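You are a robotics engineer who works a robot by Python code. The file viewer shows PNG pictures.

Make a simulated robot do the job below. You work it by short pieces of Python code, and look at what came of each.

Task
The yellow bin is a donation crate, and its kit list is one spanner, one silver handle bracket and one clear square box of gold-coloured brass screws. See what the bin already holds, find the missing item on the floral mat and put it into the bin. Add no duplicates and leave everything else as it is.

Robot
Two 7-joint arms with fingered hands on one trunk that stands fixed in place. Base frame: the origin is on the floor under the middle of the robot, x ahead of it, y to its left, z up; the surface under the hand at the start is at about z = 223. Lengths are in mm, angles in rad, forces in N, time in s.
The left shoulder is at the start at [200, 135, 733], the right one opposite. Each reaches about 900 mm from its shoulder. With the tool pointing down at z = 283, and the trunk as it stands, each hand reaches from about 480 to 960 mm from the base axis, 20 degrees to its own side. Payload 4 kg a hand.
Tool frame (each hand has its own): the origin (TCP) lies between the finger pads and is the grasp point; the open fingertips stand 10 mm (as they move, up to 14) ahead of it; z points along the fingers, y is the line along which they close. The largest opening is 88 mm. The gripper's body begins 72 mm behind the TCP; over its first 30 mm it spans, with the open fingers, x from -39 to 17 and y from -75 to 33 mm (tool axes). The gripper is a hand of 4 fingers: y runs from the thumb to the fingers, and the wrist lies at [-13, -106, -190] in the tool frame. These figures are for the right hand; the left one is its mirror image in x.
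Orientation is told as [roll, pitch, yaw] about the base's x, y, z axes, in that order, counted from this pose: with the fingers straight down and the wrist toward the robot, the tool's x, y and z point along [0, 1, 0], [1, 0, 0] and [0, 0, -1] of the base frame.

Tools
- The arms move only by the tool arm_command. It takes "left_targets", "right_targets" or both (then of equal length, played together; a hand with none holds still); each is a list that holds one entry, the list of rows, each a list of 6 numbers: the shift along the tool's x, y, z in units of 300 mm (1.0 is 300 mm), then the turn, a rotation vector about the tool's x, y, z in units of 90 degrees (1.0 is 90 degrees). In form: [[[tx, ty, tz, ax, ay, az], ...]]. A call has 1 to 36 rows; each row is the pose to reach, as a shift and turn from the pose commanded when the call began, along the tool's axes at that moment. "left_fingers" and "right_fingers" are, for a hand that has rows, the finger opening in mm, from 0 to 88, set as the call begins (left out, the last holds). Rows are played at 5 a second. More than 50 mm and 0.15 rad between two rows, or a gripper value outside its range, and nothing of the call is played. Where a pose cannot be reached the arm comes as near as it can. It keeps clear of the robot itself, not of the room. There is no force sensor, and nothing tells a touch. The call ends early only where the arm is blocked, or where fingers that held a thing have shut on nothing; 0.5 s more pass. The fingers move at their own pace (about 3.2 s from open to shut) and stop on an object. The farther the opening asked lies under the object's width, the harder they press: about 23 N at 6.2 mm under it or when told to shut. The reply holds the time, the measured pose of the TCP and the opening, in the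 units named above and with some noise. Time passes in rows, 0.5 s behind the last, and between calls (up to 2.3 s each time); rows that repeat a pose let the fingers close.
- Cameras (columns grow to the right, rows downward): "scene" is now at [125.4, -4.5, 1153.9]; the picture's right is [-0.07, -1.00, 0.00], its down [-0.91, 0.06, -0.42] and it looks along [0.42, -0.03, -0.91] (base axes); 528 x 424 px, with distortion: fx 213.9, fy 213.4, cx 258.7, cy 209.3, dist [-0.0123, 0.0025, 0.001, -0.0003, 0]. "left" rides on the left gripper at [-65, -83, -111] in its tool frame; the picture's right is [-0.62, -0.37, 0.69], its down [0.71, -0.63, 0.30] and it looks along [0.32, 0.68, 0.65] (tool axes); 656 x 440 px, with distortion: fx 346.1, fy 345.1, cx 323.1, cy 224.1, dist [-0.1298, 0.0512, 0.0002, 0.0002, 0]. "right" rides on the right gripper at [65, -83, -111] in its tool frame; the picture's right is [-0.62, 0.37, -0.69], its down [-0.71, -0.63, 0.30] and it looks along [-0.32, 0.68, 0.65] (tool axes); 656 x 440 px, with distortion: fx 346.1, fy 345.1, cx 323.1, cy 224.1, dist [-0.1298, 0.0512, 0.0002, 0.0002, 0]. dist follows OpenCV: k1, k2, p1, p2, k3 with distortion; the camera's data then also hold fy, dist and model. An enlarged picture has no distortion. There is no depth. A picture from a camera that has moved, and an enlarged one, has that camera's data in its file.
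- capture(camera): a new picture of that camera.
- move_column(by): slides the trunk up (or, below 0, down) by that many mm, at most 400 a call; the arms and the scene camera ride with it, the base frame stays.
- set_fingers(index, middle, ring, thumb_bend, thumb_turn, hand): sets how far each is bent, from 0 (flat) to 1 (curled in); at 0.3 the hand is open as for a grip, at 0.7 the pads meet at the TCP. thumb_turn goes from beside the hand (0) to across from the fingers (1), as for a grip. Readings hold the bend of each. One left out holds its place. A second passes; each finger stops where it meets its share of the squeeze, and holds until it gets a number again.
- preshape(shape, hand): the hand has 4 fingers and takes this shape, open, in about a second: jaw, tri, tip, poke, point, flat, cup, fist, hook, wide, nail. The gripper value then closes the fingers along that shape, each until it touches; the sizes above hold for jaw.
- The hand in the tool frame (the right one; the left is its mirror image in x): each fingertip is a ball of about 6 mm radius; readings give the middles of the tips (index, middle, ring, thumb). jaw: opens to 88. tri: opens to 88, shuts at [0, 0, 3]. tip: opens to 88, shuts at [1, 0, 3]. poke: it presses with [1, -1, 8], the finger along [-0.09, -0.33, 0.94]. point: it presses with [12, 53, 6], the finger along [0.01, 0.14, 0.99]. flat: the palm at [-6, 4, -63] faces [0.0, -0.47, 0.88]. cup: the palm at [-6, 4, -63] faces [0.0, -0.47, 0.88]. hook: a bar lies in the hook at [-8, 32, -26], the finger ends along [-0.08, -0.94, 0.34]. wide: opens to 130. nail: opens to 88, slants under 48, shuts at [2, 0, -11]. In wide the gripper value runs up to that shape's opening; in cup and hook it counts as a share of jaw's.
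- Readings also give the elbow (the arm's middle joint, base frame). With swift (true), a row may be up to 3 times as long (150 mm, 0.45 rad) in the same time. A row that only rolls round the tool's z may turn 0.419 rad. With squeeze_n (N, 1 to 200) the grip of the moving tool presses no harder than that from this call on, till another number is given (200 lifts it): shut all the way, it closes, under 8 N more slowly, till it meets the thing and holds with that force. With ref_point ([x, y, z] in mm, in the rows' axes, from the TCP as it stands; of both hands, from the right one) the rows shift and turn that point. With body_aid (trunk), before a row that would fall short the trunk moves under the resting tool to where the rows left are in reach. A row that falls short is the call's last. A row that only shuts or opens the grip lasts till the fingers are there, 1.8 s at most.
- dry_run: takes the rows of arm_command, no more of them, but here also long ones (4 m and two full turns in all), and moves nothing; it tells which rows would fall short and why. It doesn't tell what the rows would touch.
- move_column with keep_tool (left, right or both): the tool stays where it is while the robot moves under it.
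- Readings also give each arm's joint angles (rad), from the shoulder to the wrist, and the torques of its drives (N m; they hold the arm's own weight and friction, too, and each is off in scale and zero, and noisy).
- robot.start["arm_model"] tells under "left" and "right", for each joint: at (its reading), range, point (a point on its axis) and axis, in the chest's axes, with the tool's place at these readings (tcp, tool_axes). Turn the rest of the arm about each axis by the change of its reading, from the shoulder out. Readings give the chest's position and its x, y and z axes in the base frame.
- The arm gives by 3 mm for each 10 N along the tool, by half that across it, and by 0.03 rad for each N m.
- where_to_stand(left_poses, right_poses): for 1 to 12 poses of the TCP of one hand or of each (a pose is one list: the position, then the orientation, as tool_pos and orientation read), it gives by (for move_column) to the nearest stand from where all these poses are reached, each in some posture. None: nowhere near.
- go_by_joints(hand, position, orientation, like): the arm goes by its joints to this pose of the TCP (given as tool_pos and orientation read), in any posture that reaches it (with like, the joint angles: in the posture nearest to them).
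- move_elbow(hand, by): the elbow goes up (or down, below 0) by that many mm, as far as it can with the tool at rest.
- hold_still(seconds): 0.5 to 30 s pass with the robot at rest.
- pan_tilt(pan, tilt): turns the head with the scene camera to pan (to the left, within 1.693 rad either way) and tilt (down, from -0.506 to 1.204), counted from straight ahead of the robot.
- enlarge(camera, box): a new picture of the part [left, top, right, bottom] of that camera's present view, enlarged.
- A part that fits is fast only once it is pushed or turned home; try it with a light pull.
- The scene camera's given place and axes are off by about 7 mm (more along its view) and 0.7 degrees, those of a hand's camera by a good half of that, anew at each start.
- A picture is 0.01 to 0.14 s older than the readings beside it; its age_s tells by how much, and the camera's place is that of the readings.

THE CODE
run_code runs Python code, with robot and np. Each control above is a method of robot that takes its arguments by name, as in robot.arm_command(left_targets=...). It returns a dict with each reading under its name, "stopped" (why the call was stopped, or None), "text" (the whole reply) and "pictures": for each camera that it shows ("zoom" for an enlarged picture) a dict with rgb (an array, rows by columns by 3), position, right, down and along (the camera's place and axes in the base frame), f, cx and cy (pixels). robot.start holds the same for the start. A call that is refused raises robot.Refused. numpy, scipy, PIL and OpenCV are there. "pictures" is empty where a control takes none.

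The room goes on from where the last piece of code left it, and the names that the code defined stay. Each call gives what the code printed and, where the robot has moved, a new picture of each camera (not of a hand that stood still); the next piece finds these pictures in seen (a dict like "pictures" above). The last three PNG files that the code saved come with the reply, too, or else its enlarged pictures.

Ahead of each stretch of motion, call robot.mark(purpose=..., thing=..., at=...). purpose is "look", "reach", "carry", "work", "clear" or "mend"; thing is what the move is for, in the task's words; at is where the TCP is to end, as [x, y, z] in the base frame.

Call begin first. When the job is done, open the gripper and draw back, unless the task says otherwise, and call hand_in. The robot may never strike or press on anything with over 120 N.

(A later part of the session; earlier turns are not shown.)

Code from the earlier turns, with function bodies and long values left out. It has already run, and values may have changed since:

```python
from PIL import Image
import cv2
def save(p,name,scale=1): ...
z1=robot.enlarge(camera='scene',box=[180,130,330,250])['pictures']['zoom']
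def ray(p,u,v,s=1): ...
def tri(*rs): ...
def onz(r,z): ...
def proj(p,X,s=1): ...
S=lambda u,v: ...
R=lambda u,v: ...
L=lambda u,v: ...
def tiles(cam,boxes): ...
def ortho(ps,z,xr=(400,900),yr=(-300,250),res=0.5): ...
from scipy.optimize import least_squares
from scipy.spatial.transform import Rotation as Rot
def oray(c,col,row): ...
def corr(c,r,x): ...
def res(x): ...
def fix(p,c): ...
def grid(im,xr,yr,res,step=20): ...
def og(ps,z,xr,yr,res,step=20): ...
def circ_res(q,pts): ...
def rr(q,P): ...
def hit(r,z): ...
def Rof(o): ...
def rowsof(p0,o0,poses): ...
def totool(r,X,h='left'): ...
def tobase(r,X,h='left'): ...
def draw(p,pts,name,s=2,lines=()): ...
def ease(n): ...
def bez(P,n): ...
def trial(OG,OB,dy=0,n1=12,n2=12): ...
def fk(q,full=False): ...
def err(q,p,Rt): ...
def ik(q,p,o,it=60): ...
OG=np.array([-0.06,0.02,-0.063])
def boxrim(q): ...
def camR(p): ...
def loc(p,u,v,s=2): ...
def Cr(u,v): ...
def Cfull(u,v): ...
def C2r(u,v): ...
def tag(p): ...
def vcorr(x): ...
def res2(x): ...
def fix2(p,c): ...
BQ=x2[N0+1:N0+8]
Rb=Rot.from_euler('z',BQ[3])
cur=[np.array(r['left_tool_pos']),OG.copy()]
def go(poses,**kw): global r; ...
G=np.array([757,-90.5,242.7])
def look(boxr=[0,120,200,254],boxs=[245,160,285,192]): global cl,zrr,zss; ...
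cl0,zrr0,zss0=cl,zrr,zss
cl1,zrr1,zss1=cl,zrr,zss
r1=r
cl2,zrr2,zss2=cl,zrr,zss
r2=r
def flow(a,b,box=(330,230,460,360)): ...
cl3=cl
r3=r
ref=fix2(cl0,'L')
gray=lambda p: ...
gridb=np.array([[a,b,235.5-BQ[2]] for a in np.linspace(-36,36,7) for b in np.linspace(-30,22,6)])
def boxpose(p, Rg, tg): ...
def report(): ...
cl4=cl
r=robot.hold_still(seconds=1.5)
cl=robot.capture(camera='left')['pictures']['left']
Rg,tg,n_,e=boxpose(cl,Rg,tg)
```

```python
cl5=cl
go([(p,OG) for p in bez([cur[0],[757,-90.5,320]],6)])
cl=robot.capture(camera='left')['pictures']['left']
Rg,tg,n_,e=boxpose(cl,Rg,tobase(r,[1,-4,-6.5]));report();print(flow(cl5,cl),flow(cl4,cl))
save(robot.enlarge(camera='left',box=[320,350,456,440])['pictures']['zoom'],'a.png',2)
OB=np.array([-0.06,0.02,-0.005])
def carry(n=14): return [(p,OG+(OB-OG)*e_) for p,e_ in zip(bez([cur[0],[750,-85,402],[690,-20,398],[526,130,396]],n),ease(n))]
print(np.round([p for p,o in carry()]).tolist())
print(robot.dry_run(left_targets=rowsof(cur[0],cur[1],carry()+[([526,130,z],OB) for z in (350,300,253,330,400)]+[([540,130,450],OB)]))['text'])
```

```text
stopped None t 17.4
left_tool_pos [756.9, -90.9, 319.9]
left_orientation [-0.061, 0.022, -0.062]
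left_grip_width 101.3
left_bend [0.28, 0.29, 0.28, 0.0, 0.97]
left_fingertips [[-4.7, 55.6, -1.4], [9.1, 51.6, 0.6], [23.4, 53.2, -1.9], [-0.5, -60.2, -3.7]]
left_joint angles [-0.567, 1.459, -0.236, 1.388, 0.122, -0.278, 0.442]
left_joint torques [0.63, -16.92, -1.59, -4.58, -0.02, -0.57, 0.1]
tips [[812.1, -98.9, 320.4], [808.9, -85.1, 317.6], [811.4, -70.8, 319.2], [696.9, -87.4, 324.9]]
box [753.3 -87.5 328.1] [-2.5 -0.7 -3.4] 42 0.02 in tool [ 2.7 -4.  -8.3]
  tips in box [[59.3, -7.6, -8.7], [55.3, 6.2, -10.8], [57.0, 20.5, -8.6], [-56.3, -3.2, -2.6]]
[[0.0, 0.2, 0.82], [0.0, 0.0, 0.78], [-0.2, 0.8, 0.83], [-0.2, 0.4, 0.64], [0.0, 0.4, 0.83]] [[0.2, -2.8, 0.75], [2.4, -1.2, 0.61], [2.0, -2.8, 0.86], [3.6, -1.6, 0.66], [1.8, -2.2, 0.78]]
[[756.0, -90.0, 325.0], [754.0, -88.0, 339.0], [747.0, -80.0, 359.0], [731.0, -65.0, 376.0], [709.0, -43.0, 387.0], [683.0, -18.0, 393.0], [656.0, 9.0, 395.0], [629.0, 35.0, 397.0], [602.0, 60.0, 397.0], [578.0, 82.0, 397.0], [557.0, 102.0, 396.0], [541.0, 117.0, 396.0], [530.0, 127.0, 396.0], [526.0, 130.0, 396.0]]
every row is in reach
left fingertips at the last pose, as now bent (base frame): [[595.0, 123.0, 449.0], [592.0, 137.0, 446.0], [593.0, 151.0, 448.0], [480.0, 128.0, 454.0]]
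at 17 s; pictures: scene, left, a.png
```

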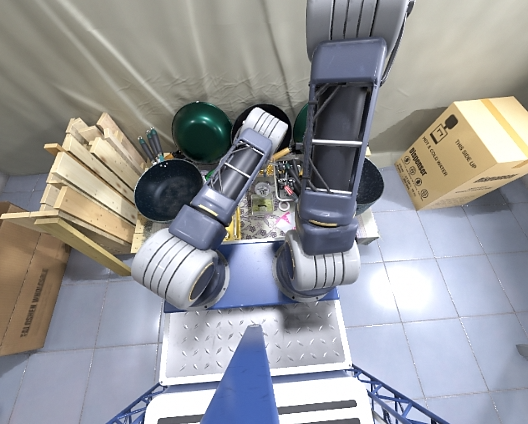

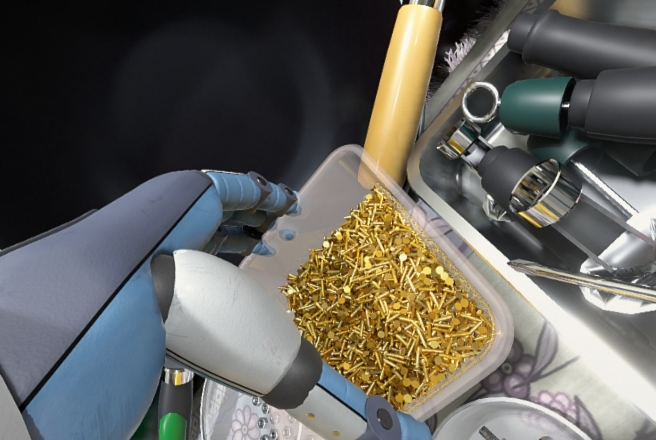

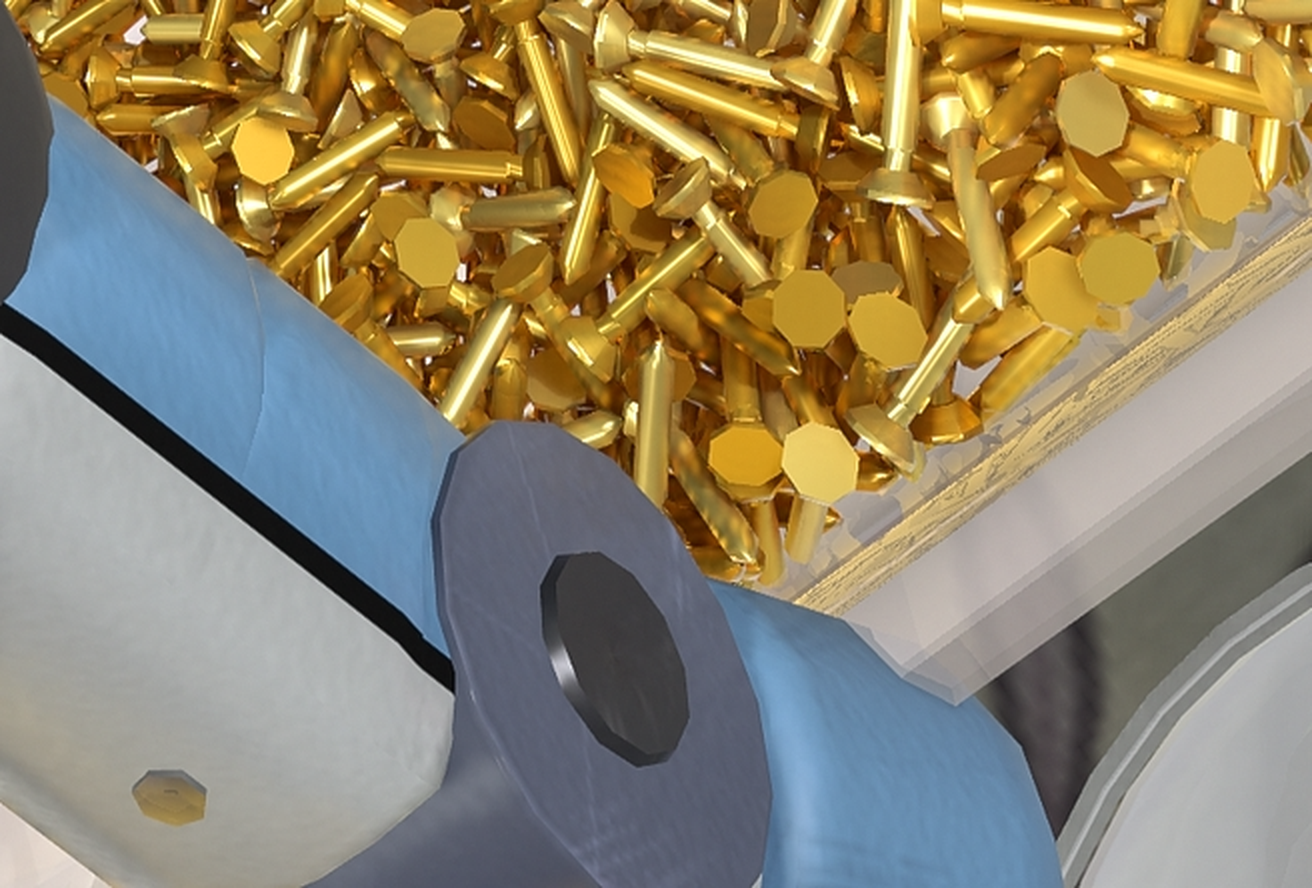

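```python
cl6=cl
OB=np.array([-0.02,0.028,0.0])
robot.mark(purpose='carry',thing='clear square box of brass screws',at=[525,134,252])
n=16
poses=[(p,OG+(OB-OG)*e_) for p,e_ in zip(bez([cur[0],[750,-85,402],[690,-20,402],[525,134,392]],n),ease(n))]
t=robot.dry_run(left_targets=rowsof(cur[0],cur[1],poses+[([525,134,z],OB) for z in (350,300,250,330,400)]))['text'];print(t)
if t.startswith('every'):
    go(poses)
    cl=robot.capture(camera='left')['pictures']['left']
    Rg,tg,n_,e=boxpose(cl,Rot.identity(),tobase(r,[2,-4,-7.5]));report();print(flow(cl6,cl))
    binrim=[[617,y,347] for y in np.linspace(46,196,12)]+[[x,196,347] for x in np.linspace(617,470,8)]+[[x,46,347] for x in np.linspace(470,617,12)]
    draw(fix2(cl,'L'),[],'a.png',2,[binrim])
    zss=robot.enlarge(camera='scene',box=[170,155,290,251])['pictures']['zoom'];save(zss,'b.png',2)
```

```text
every row is in reach
left fingertips at the last pose, as now bent (base frame): [[580.0, 127.0, 399.0], [577.0, 141.0, 396.0], [578.0, 155.0, 398.0], [465.0, 132.0, 405.0]]
stopped None t 21.3
left_tool_pos [524.9, 133.0, 391.6]
left_orientation [-0.024, 0.033, -0.002]
left_grip_width 99.6
left_bend [0.27, 0.28, 0.28, 0.0, 0.97]
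left_fingertips [[-5.9, 55.5, -1.2], [9.4, 52.9, 1.3], [23.4, 53.2, -1.9], [-0.5, -60.2, -3.7]]
left_joint angles [-0.297, 1.272, -0.298, 2.44, -0.147, -1.173, 0.403]
left_joint torques [0.28, -12.66, -1.67, 2.3, 0.16, -0.56, 0.11]
tips [[580.4, 127.0, 391.1], [577.7, 142.3, 388.3], [578.2, 156.3, 391.2], [464.9, 132.7, 397.3]]
box [522.6 135.2 398.6] [ 0.3  0.2 -0.1] 42 0.02 in tool [ 2.1 -2.5 -7. ]
  tips in box [[57.8, -8.2, -7.3], [55.1, 7.0, -10.1], [55.5, 21.1, -7.4], [-57.8, -2.6, -1.5]]
[[0.4, 0.4, 0.77], [-0.2, 0.0, 0.88], [0.0, 0.0, 0.67], [-0.6, -0.2, 0.78], [0.0, 0.2, 0.78]]
at 21 s; pictures: scene, left, a.png, b.png
```

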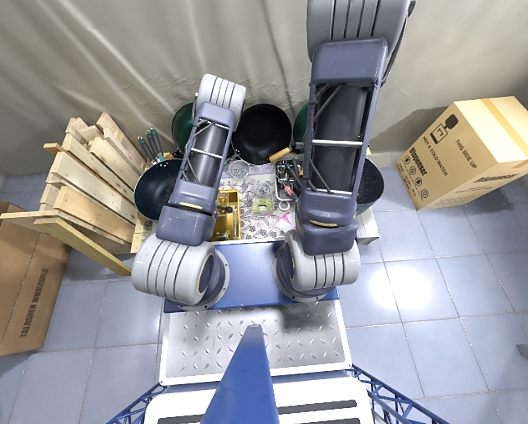

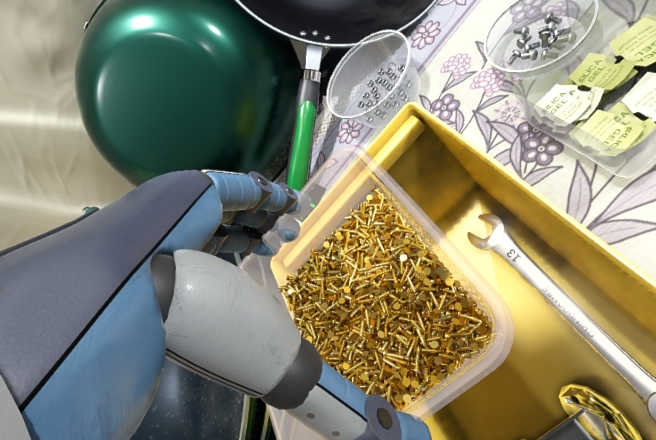

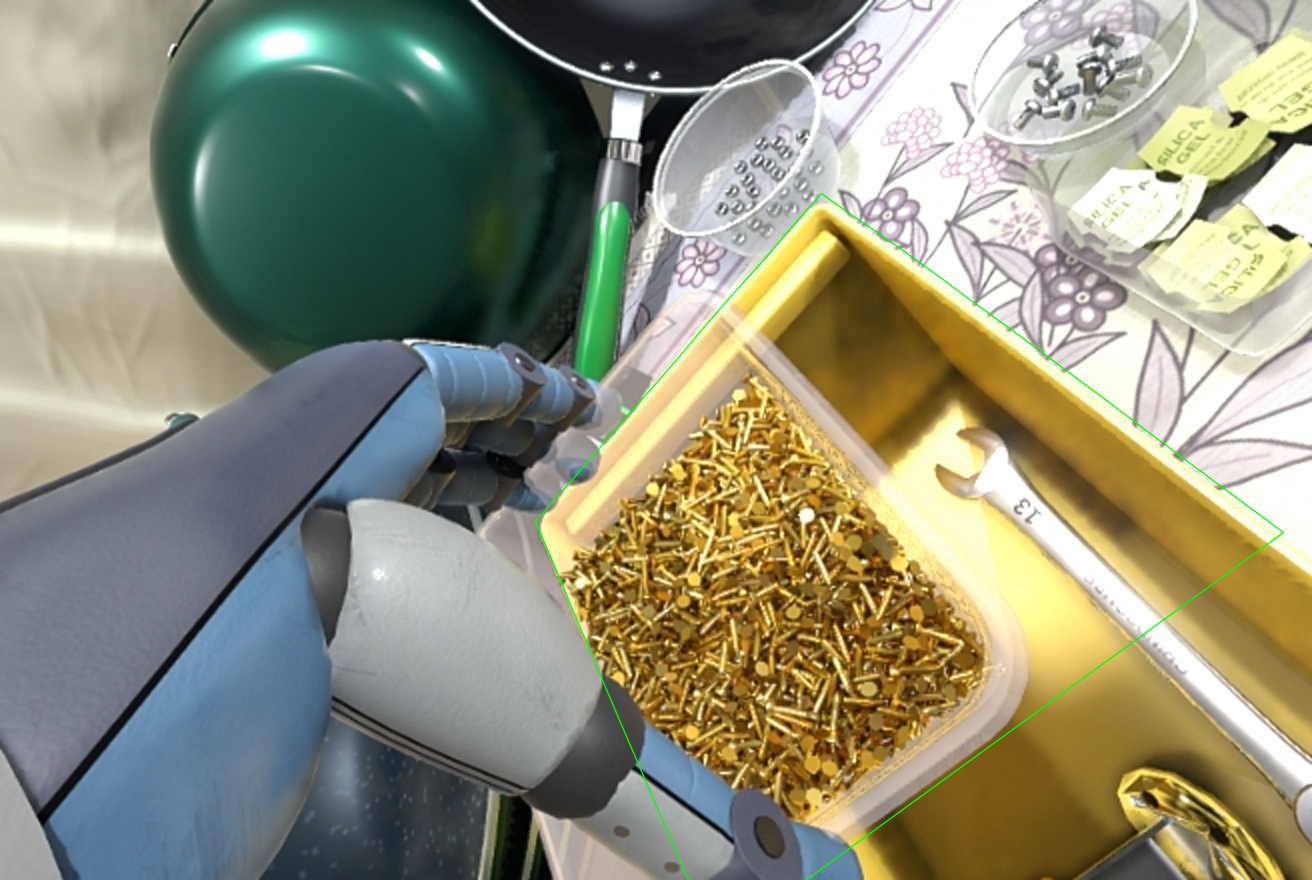

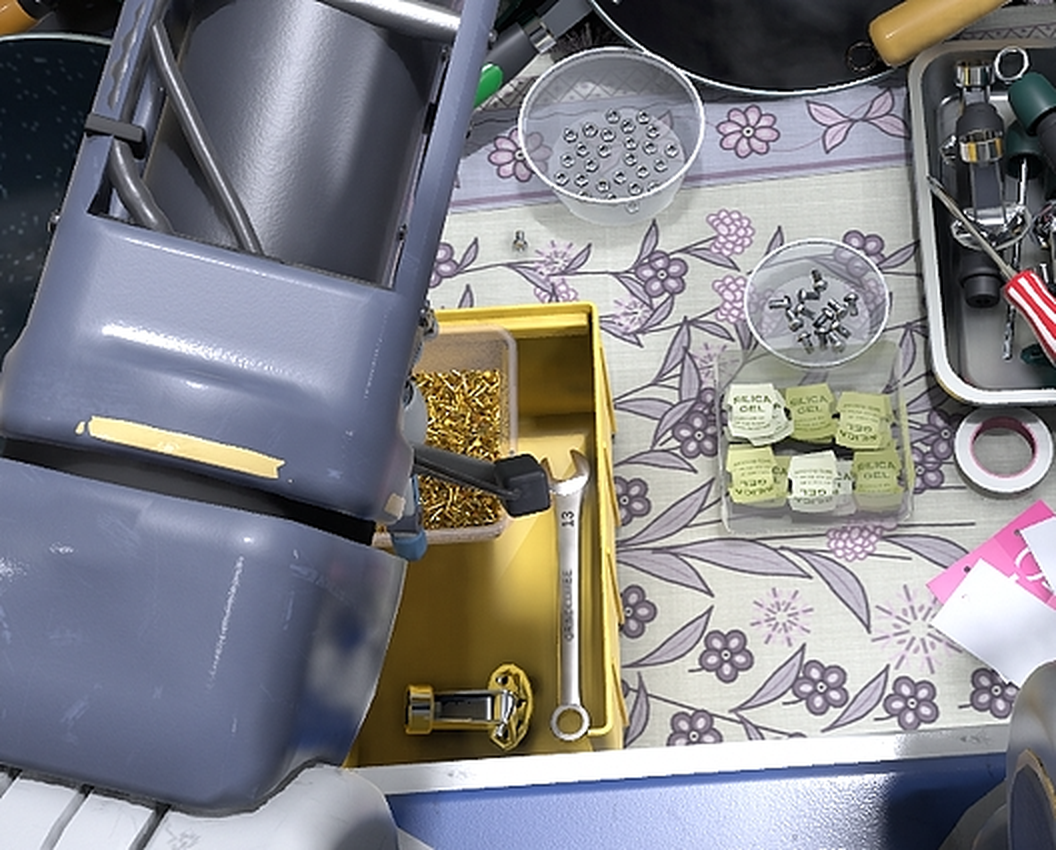

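```python
A=fix2(cl,'L');B=fix2(zss,'S')
for nm,a,b in [('13',(1025,510),(568,519)),('jaw L',(937,465),(543,457)),('jaw R',(958,433),(572,448)),('flange far',(1124,778),(510,664)),('bin corner',(822,205),(593,303))]:
    print(nm,tri(ray(A,*a,2),ray(B,*b,2)))
for a in [(945,490),(975,500),(1040,560),(1130,650)]: print('spanner left edge',onz(ray(A,*a,2),230))
print('floor corner',tri(ray(A,958,372,2),ray(B,597,410,2)))
print(r['left_elbow'],r['chest position'])
```

```text
13 (array([542.2,  74.9, 234.9]), [0.7, 0.7])
jaw L (array([578.2,  86.7, 240. ]), [1.3, 1.3])
jaw R (array([593.4,  72. , 217.2]), [1.4, 1.4])
flange far (array([456.3, 109. , 244.9]), [2.2, 2.2])
bin corner (array([619.1,  48.3, 341.6]), [0.6, 0.6])
spanner left edge [571.2  91.6 230. ]
spanner left edge [559.6  86.  230. ]
spanner left edge [526.   84.4 230. ]
spanner left edge [484.9  84.1 230. ]
floor corner (array([607.9,  54.7, 232. ]), [3.2, 3.2])
[540.6, 42.7, 866.4] [201.2, -0.2, 790.3]
at 21 s; pictures: none, as the robot has not moved
```

```python
cl7=cl
P=np.array([524.5,134.5,253.])
zs_=[388,378,362,343,323,304,287,274,265,259,255,253]
go([(np.array([524.5,134.5,z]),OB) for z in zs_])
cl=robot.capture(camera='left')['pictures']['left']
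Rg,tg,n_,e=boxpose(cl,Rot.identity(),tobase(r,[2,-4,-7.5]));report();print(flow(cl7,cl))
save(cl,'a.png',2)
zss=robot.enlarge(camera='scene',box=[180,175,268,246])['pictures']['zoom'];save(zss,'b.png',2)
```

```text
stopped None t 24.1
left_tool_pos [526.8, 133.1, 254.0]
left_orientation [-0.023, 0.027, -0.002]
left_grip_width 99.6
left_bend [0.27, 0.28, 0.28, 0.0, 0.97]
left_fingertips [[-5.9, 55.5, -1.2], [9.4, 52.9, 1.3], [23.4, 53.2, -1.9], [-0.5, -60.2, -3.7]]
left_joint angles [-0.281, 1.656, -0.229, 2.068, -0.038, -1.18, 0.403]
left_joint torques [0.59, -10.06, -0.76, 2.37, 0.0, 0.17, 0.03]
tips [[582.3, 127.1, 253.8], [579.7, 142.4, 251.1], [580.1, 156.4, 253.9], [466.7, 132.8, 259.3]]
box [523.7 135.1 262.7] [-0.1 -0.1 -0. ] 42 0.03 in tool [ 1.7 -3.4 -8.7]
  tips in box [[58.6, -7.9, -9.0], [56.0, 7.3, -11.8], [56.4, 21.4, -8.9], [-57.0, -2.3, -3.3]]
[[-0.8, -0.8, 0.81], [-0.8, -0.4, 0.49], [-0.4, -0.2, 0.45], [-0.6, -0.2, 0.54], [-0.8, -0.4, 0.59]]
at 24 s; pictures: scene, left, a.png, b.png
```

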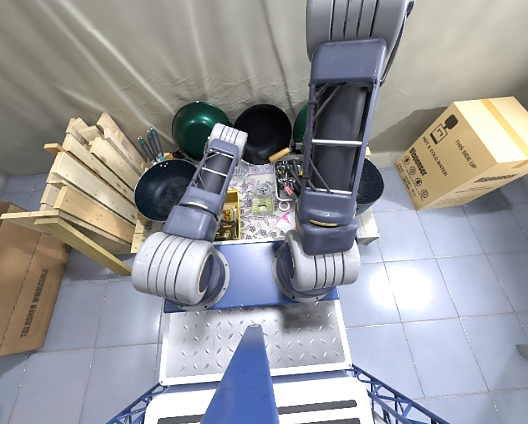

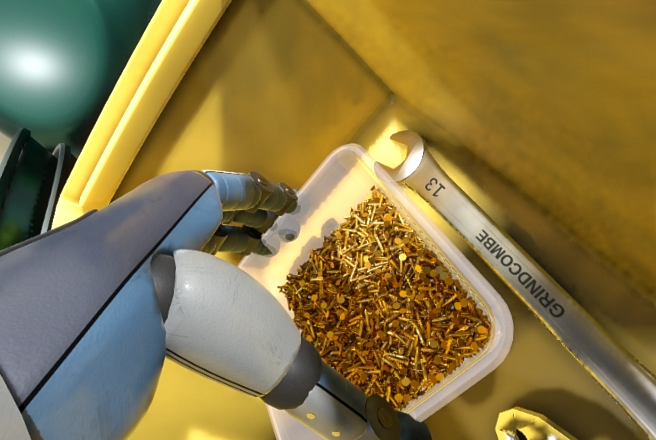

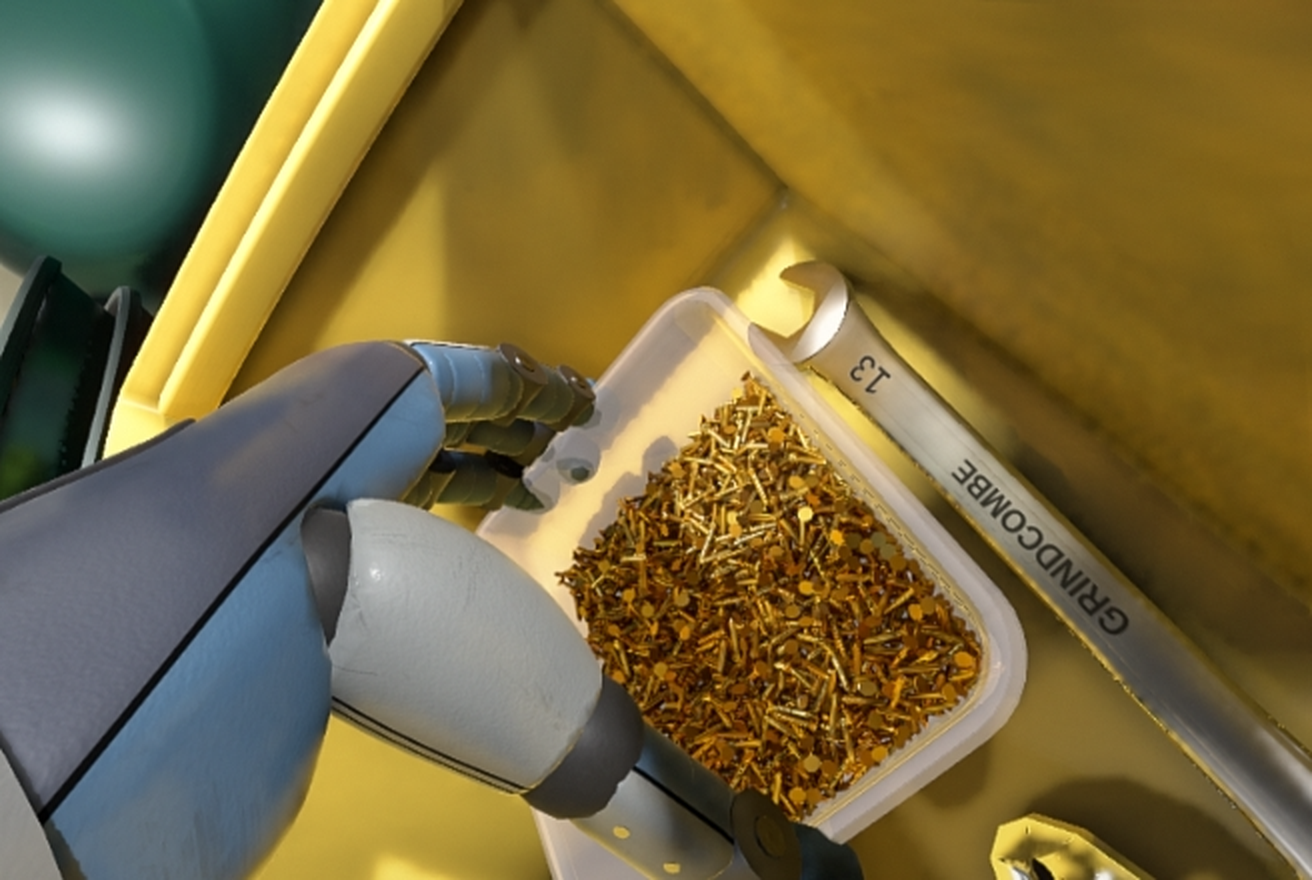

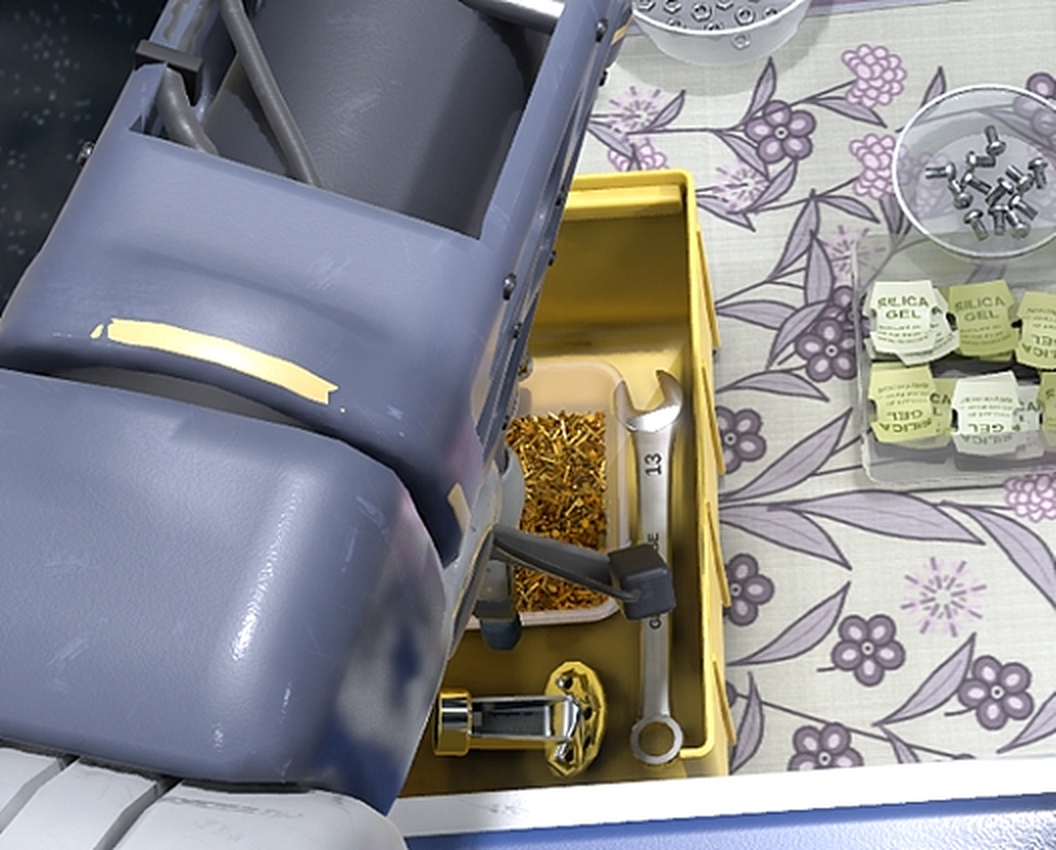

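```python
robot.mark(purpose='clear',thing='clear square box of brass screws',at=[585,235,500])
cl8=cl
go([(P,OB)],left_fingers=122)
cl=robot.capture(camera='left')['pictures']['left']
Rg,tg,n_,e=boxpose(cl,Rg,tg);report()
ret=[np.array(p,float) for p in [[524.5,134.5,258],[524,134.5,270],[520,134,292],[517,133,320],[517,133,350],[520,136,380],[529,150,410],[543,173,438],[558,197,462],[571,217,481],[581,230,494],[585,235,500]]]
print(robot.dry_run(left_targets=rowsof(cur[0],cur[1],[(p,OB) for p in ret]))['text'])
```

```text
stopped None t 25.4
left_tool_pos [525.7, 132.2, 252.2]
left_orientation [-0.025, 0.031, -0.001]
left_grip_width 121.7
left_bend [0.17, 0.19, 0.16, 0.0, 1.0]
left_fingertips [[-5.7, 66.9, -9.3], [8.7, 66.9, -8.2], [22.8, 66.4, -11.4], [0.7, -68.0, -8.8]]
left_joint angles [-0.279, 1.66, -0.229, 2.063, -0.04, -1.175, 0.403]
left_joint torques [0.34, -12.21, -1.42, 2.75, 0.08, -0.41, 0.08]
tips [[592.9, 126.7, 259.6], [592.8, 141.0, 258.1], [592.4, 155.2, 261.0], [458.0, 133.2, 263.1]]
box [523.6 134.4 262. ] [-0.  -0.2 -0. ] 42 0.04 in tool [ 2.  -2.4 -9.7]
  tips in box [[69.3, -7.7, -2.6], [69.2, 6.6, -4.1], [68.8, 20.8, -1.2], [-65.6, -1.3, 1.4]]
every row is in reach
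left fingertips at the last pose, as now bent (base frame): [[653.0, 228.0, 506.0], [653.0, 243.0, 505.0], [653.0, 257.0, 508.0], [518.0, 234.0, 510.0]]
at 25 s; pictures: scene, left
```

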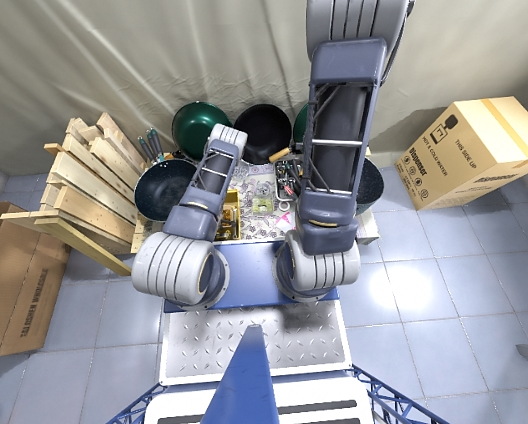

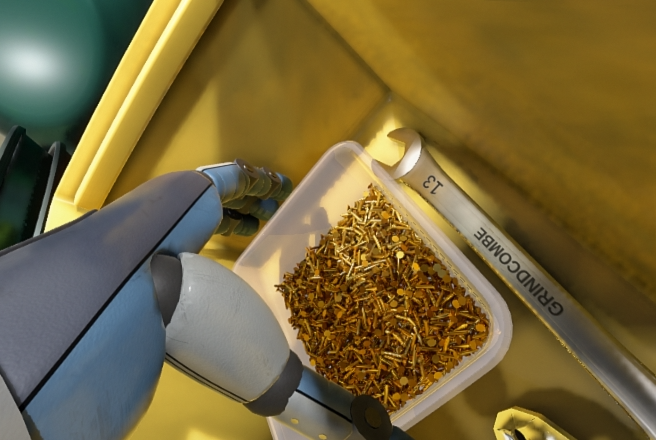

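```python
go([(p,OB) for p in ret])
zf=robot.enlarge(camera='scene',box=[180,130,330,250])['pictures']['zoom'];save(zf,'a.png',2)
xr,yr=(380,900),(-280,240)
Image.fromarray(np.hstack([og([fix2(z1,'S')],235,xr,yr,.7,100),og([fix2(zf,'S')],235,xr,yr,.7,100)])).save('b.png')
```

```text
stopped None t 28.2
left_tool_pos [586.4, 232.0, 498.4]
left_orientation [-0.026, 0.031, -0.001]
left_grip_width 121.6
left_bend [0.17, 0.19, 0.16, 0.0, 1.0]
left_fingertips [[-5.7, 66.9, -9.3], [8.7, 66.9, -8.2], [22.8, 66.4, -11.4], [0.7, -68.0, -8.8]]
left_joint angles [-0.098, 0.916, -0.524, 2.381, -0.653, -0.881, 0.524]
left_joint torques [0.72, -11.74, -2.53, -0.61, 0.06, -0.33, 0.09]
tips [[653.6, 226.5, 505.8], [653.5, 240.8, 504.3], [653.1, 255.0, 507.1], [518.7, 233.0, 509.3]]
at 28 s; pictures: scene, left, a.png, b.png
```

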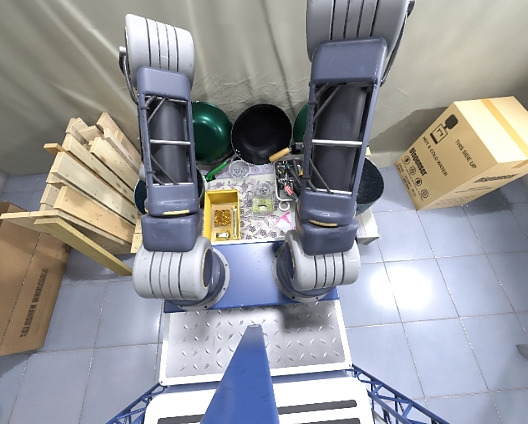

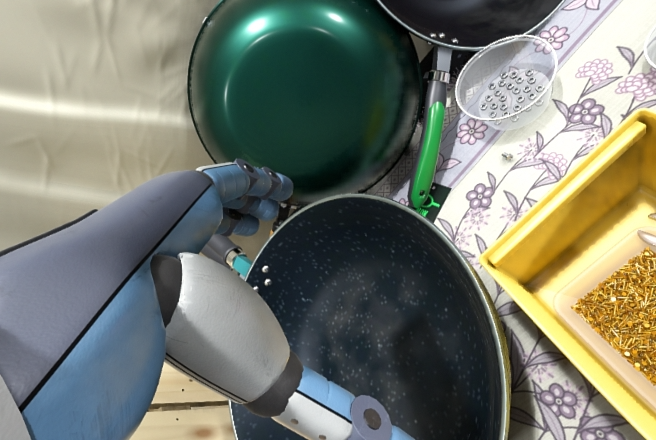

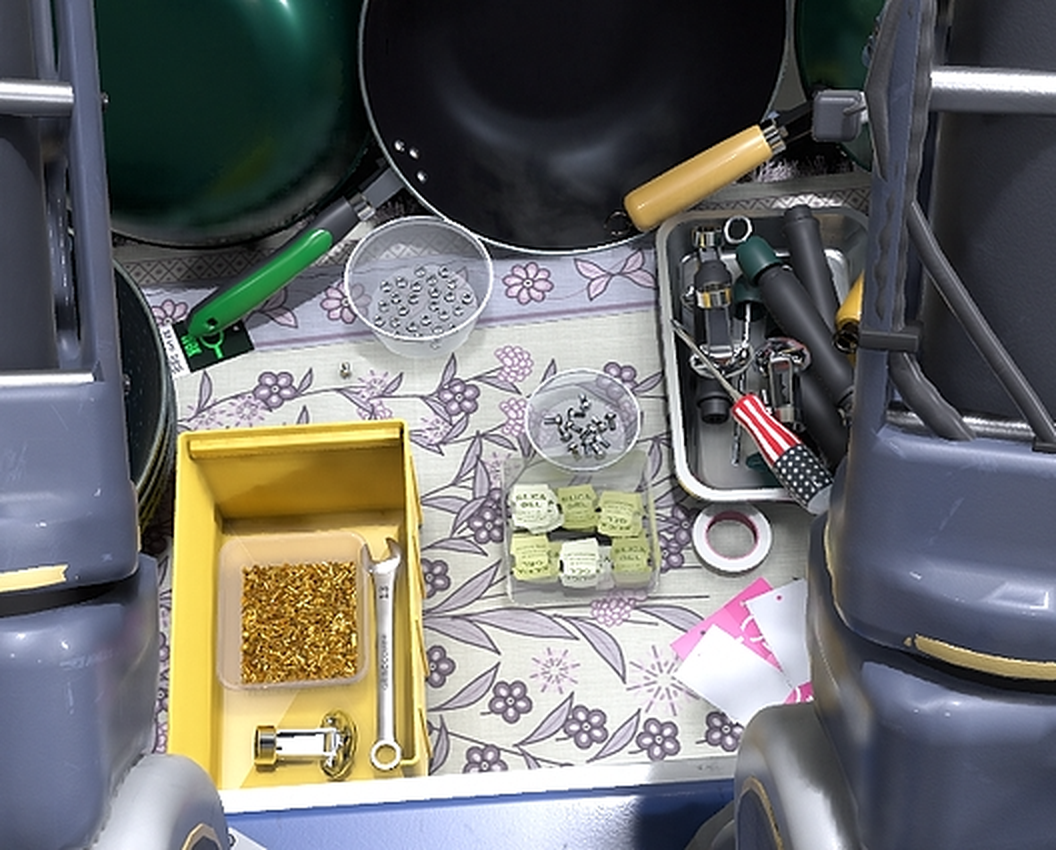

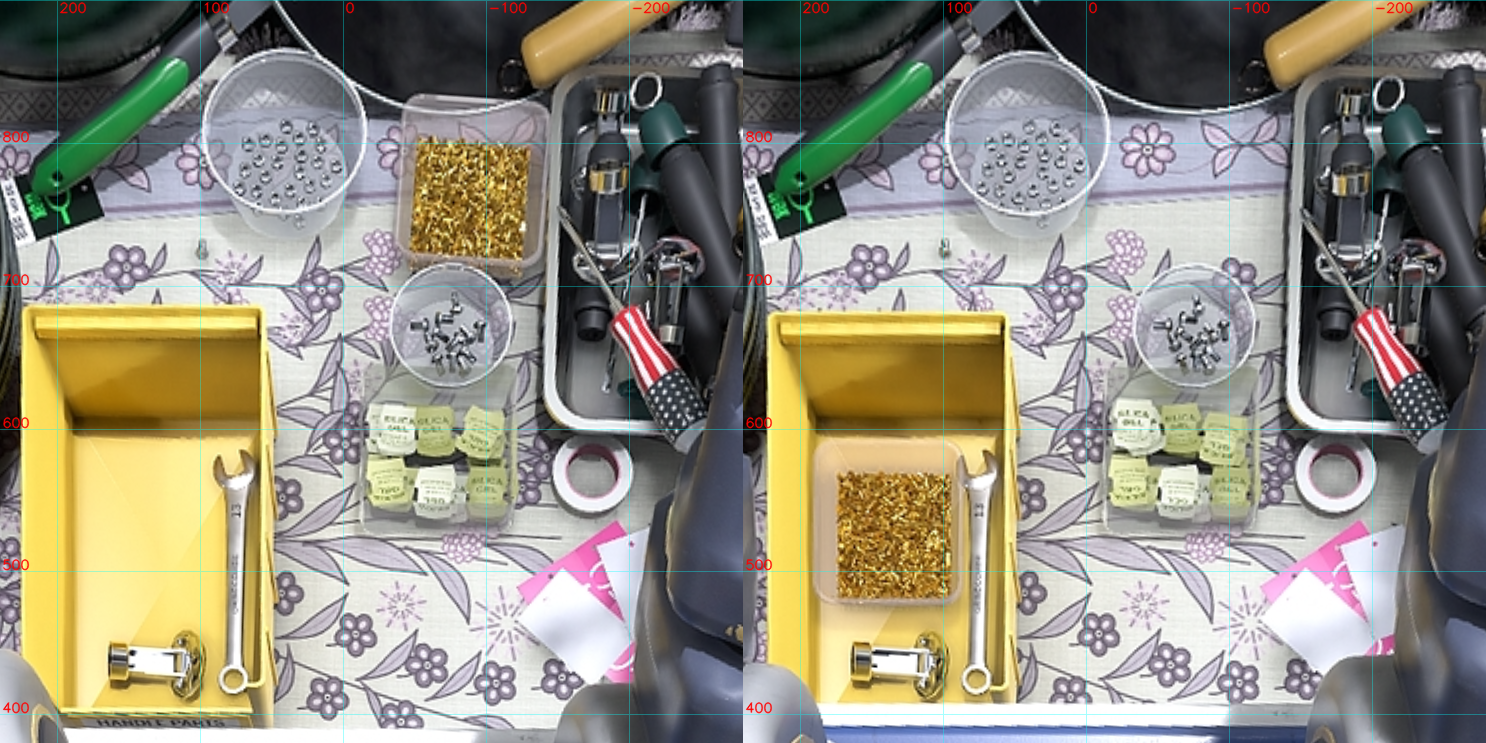

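Request:
hand_in()

```text
Handed in.
```

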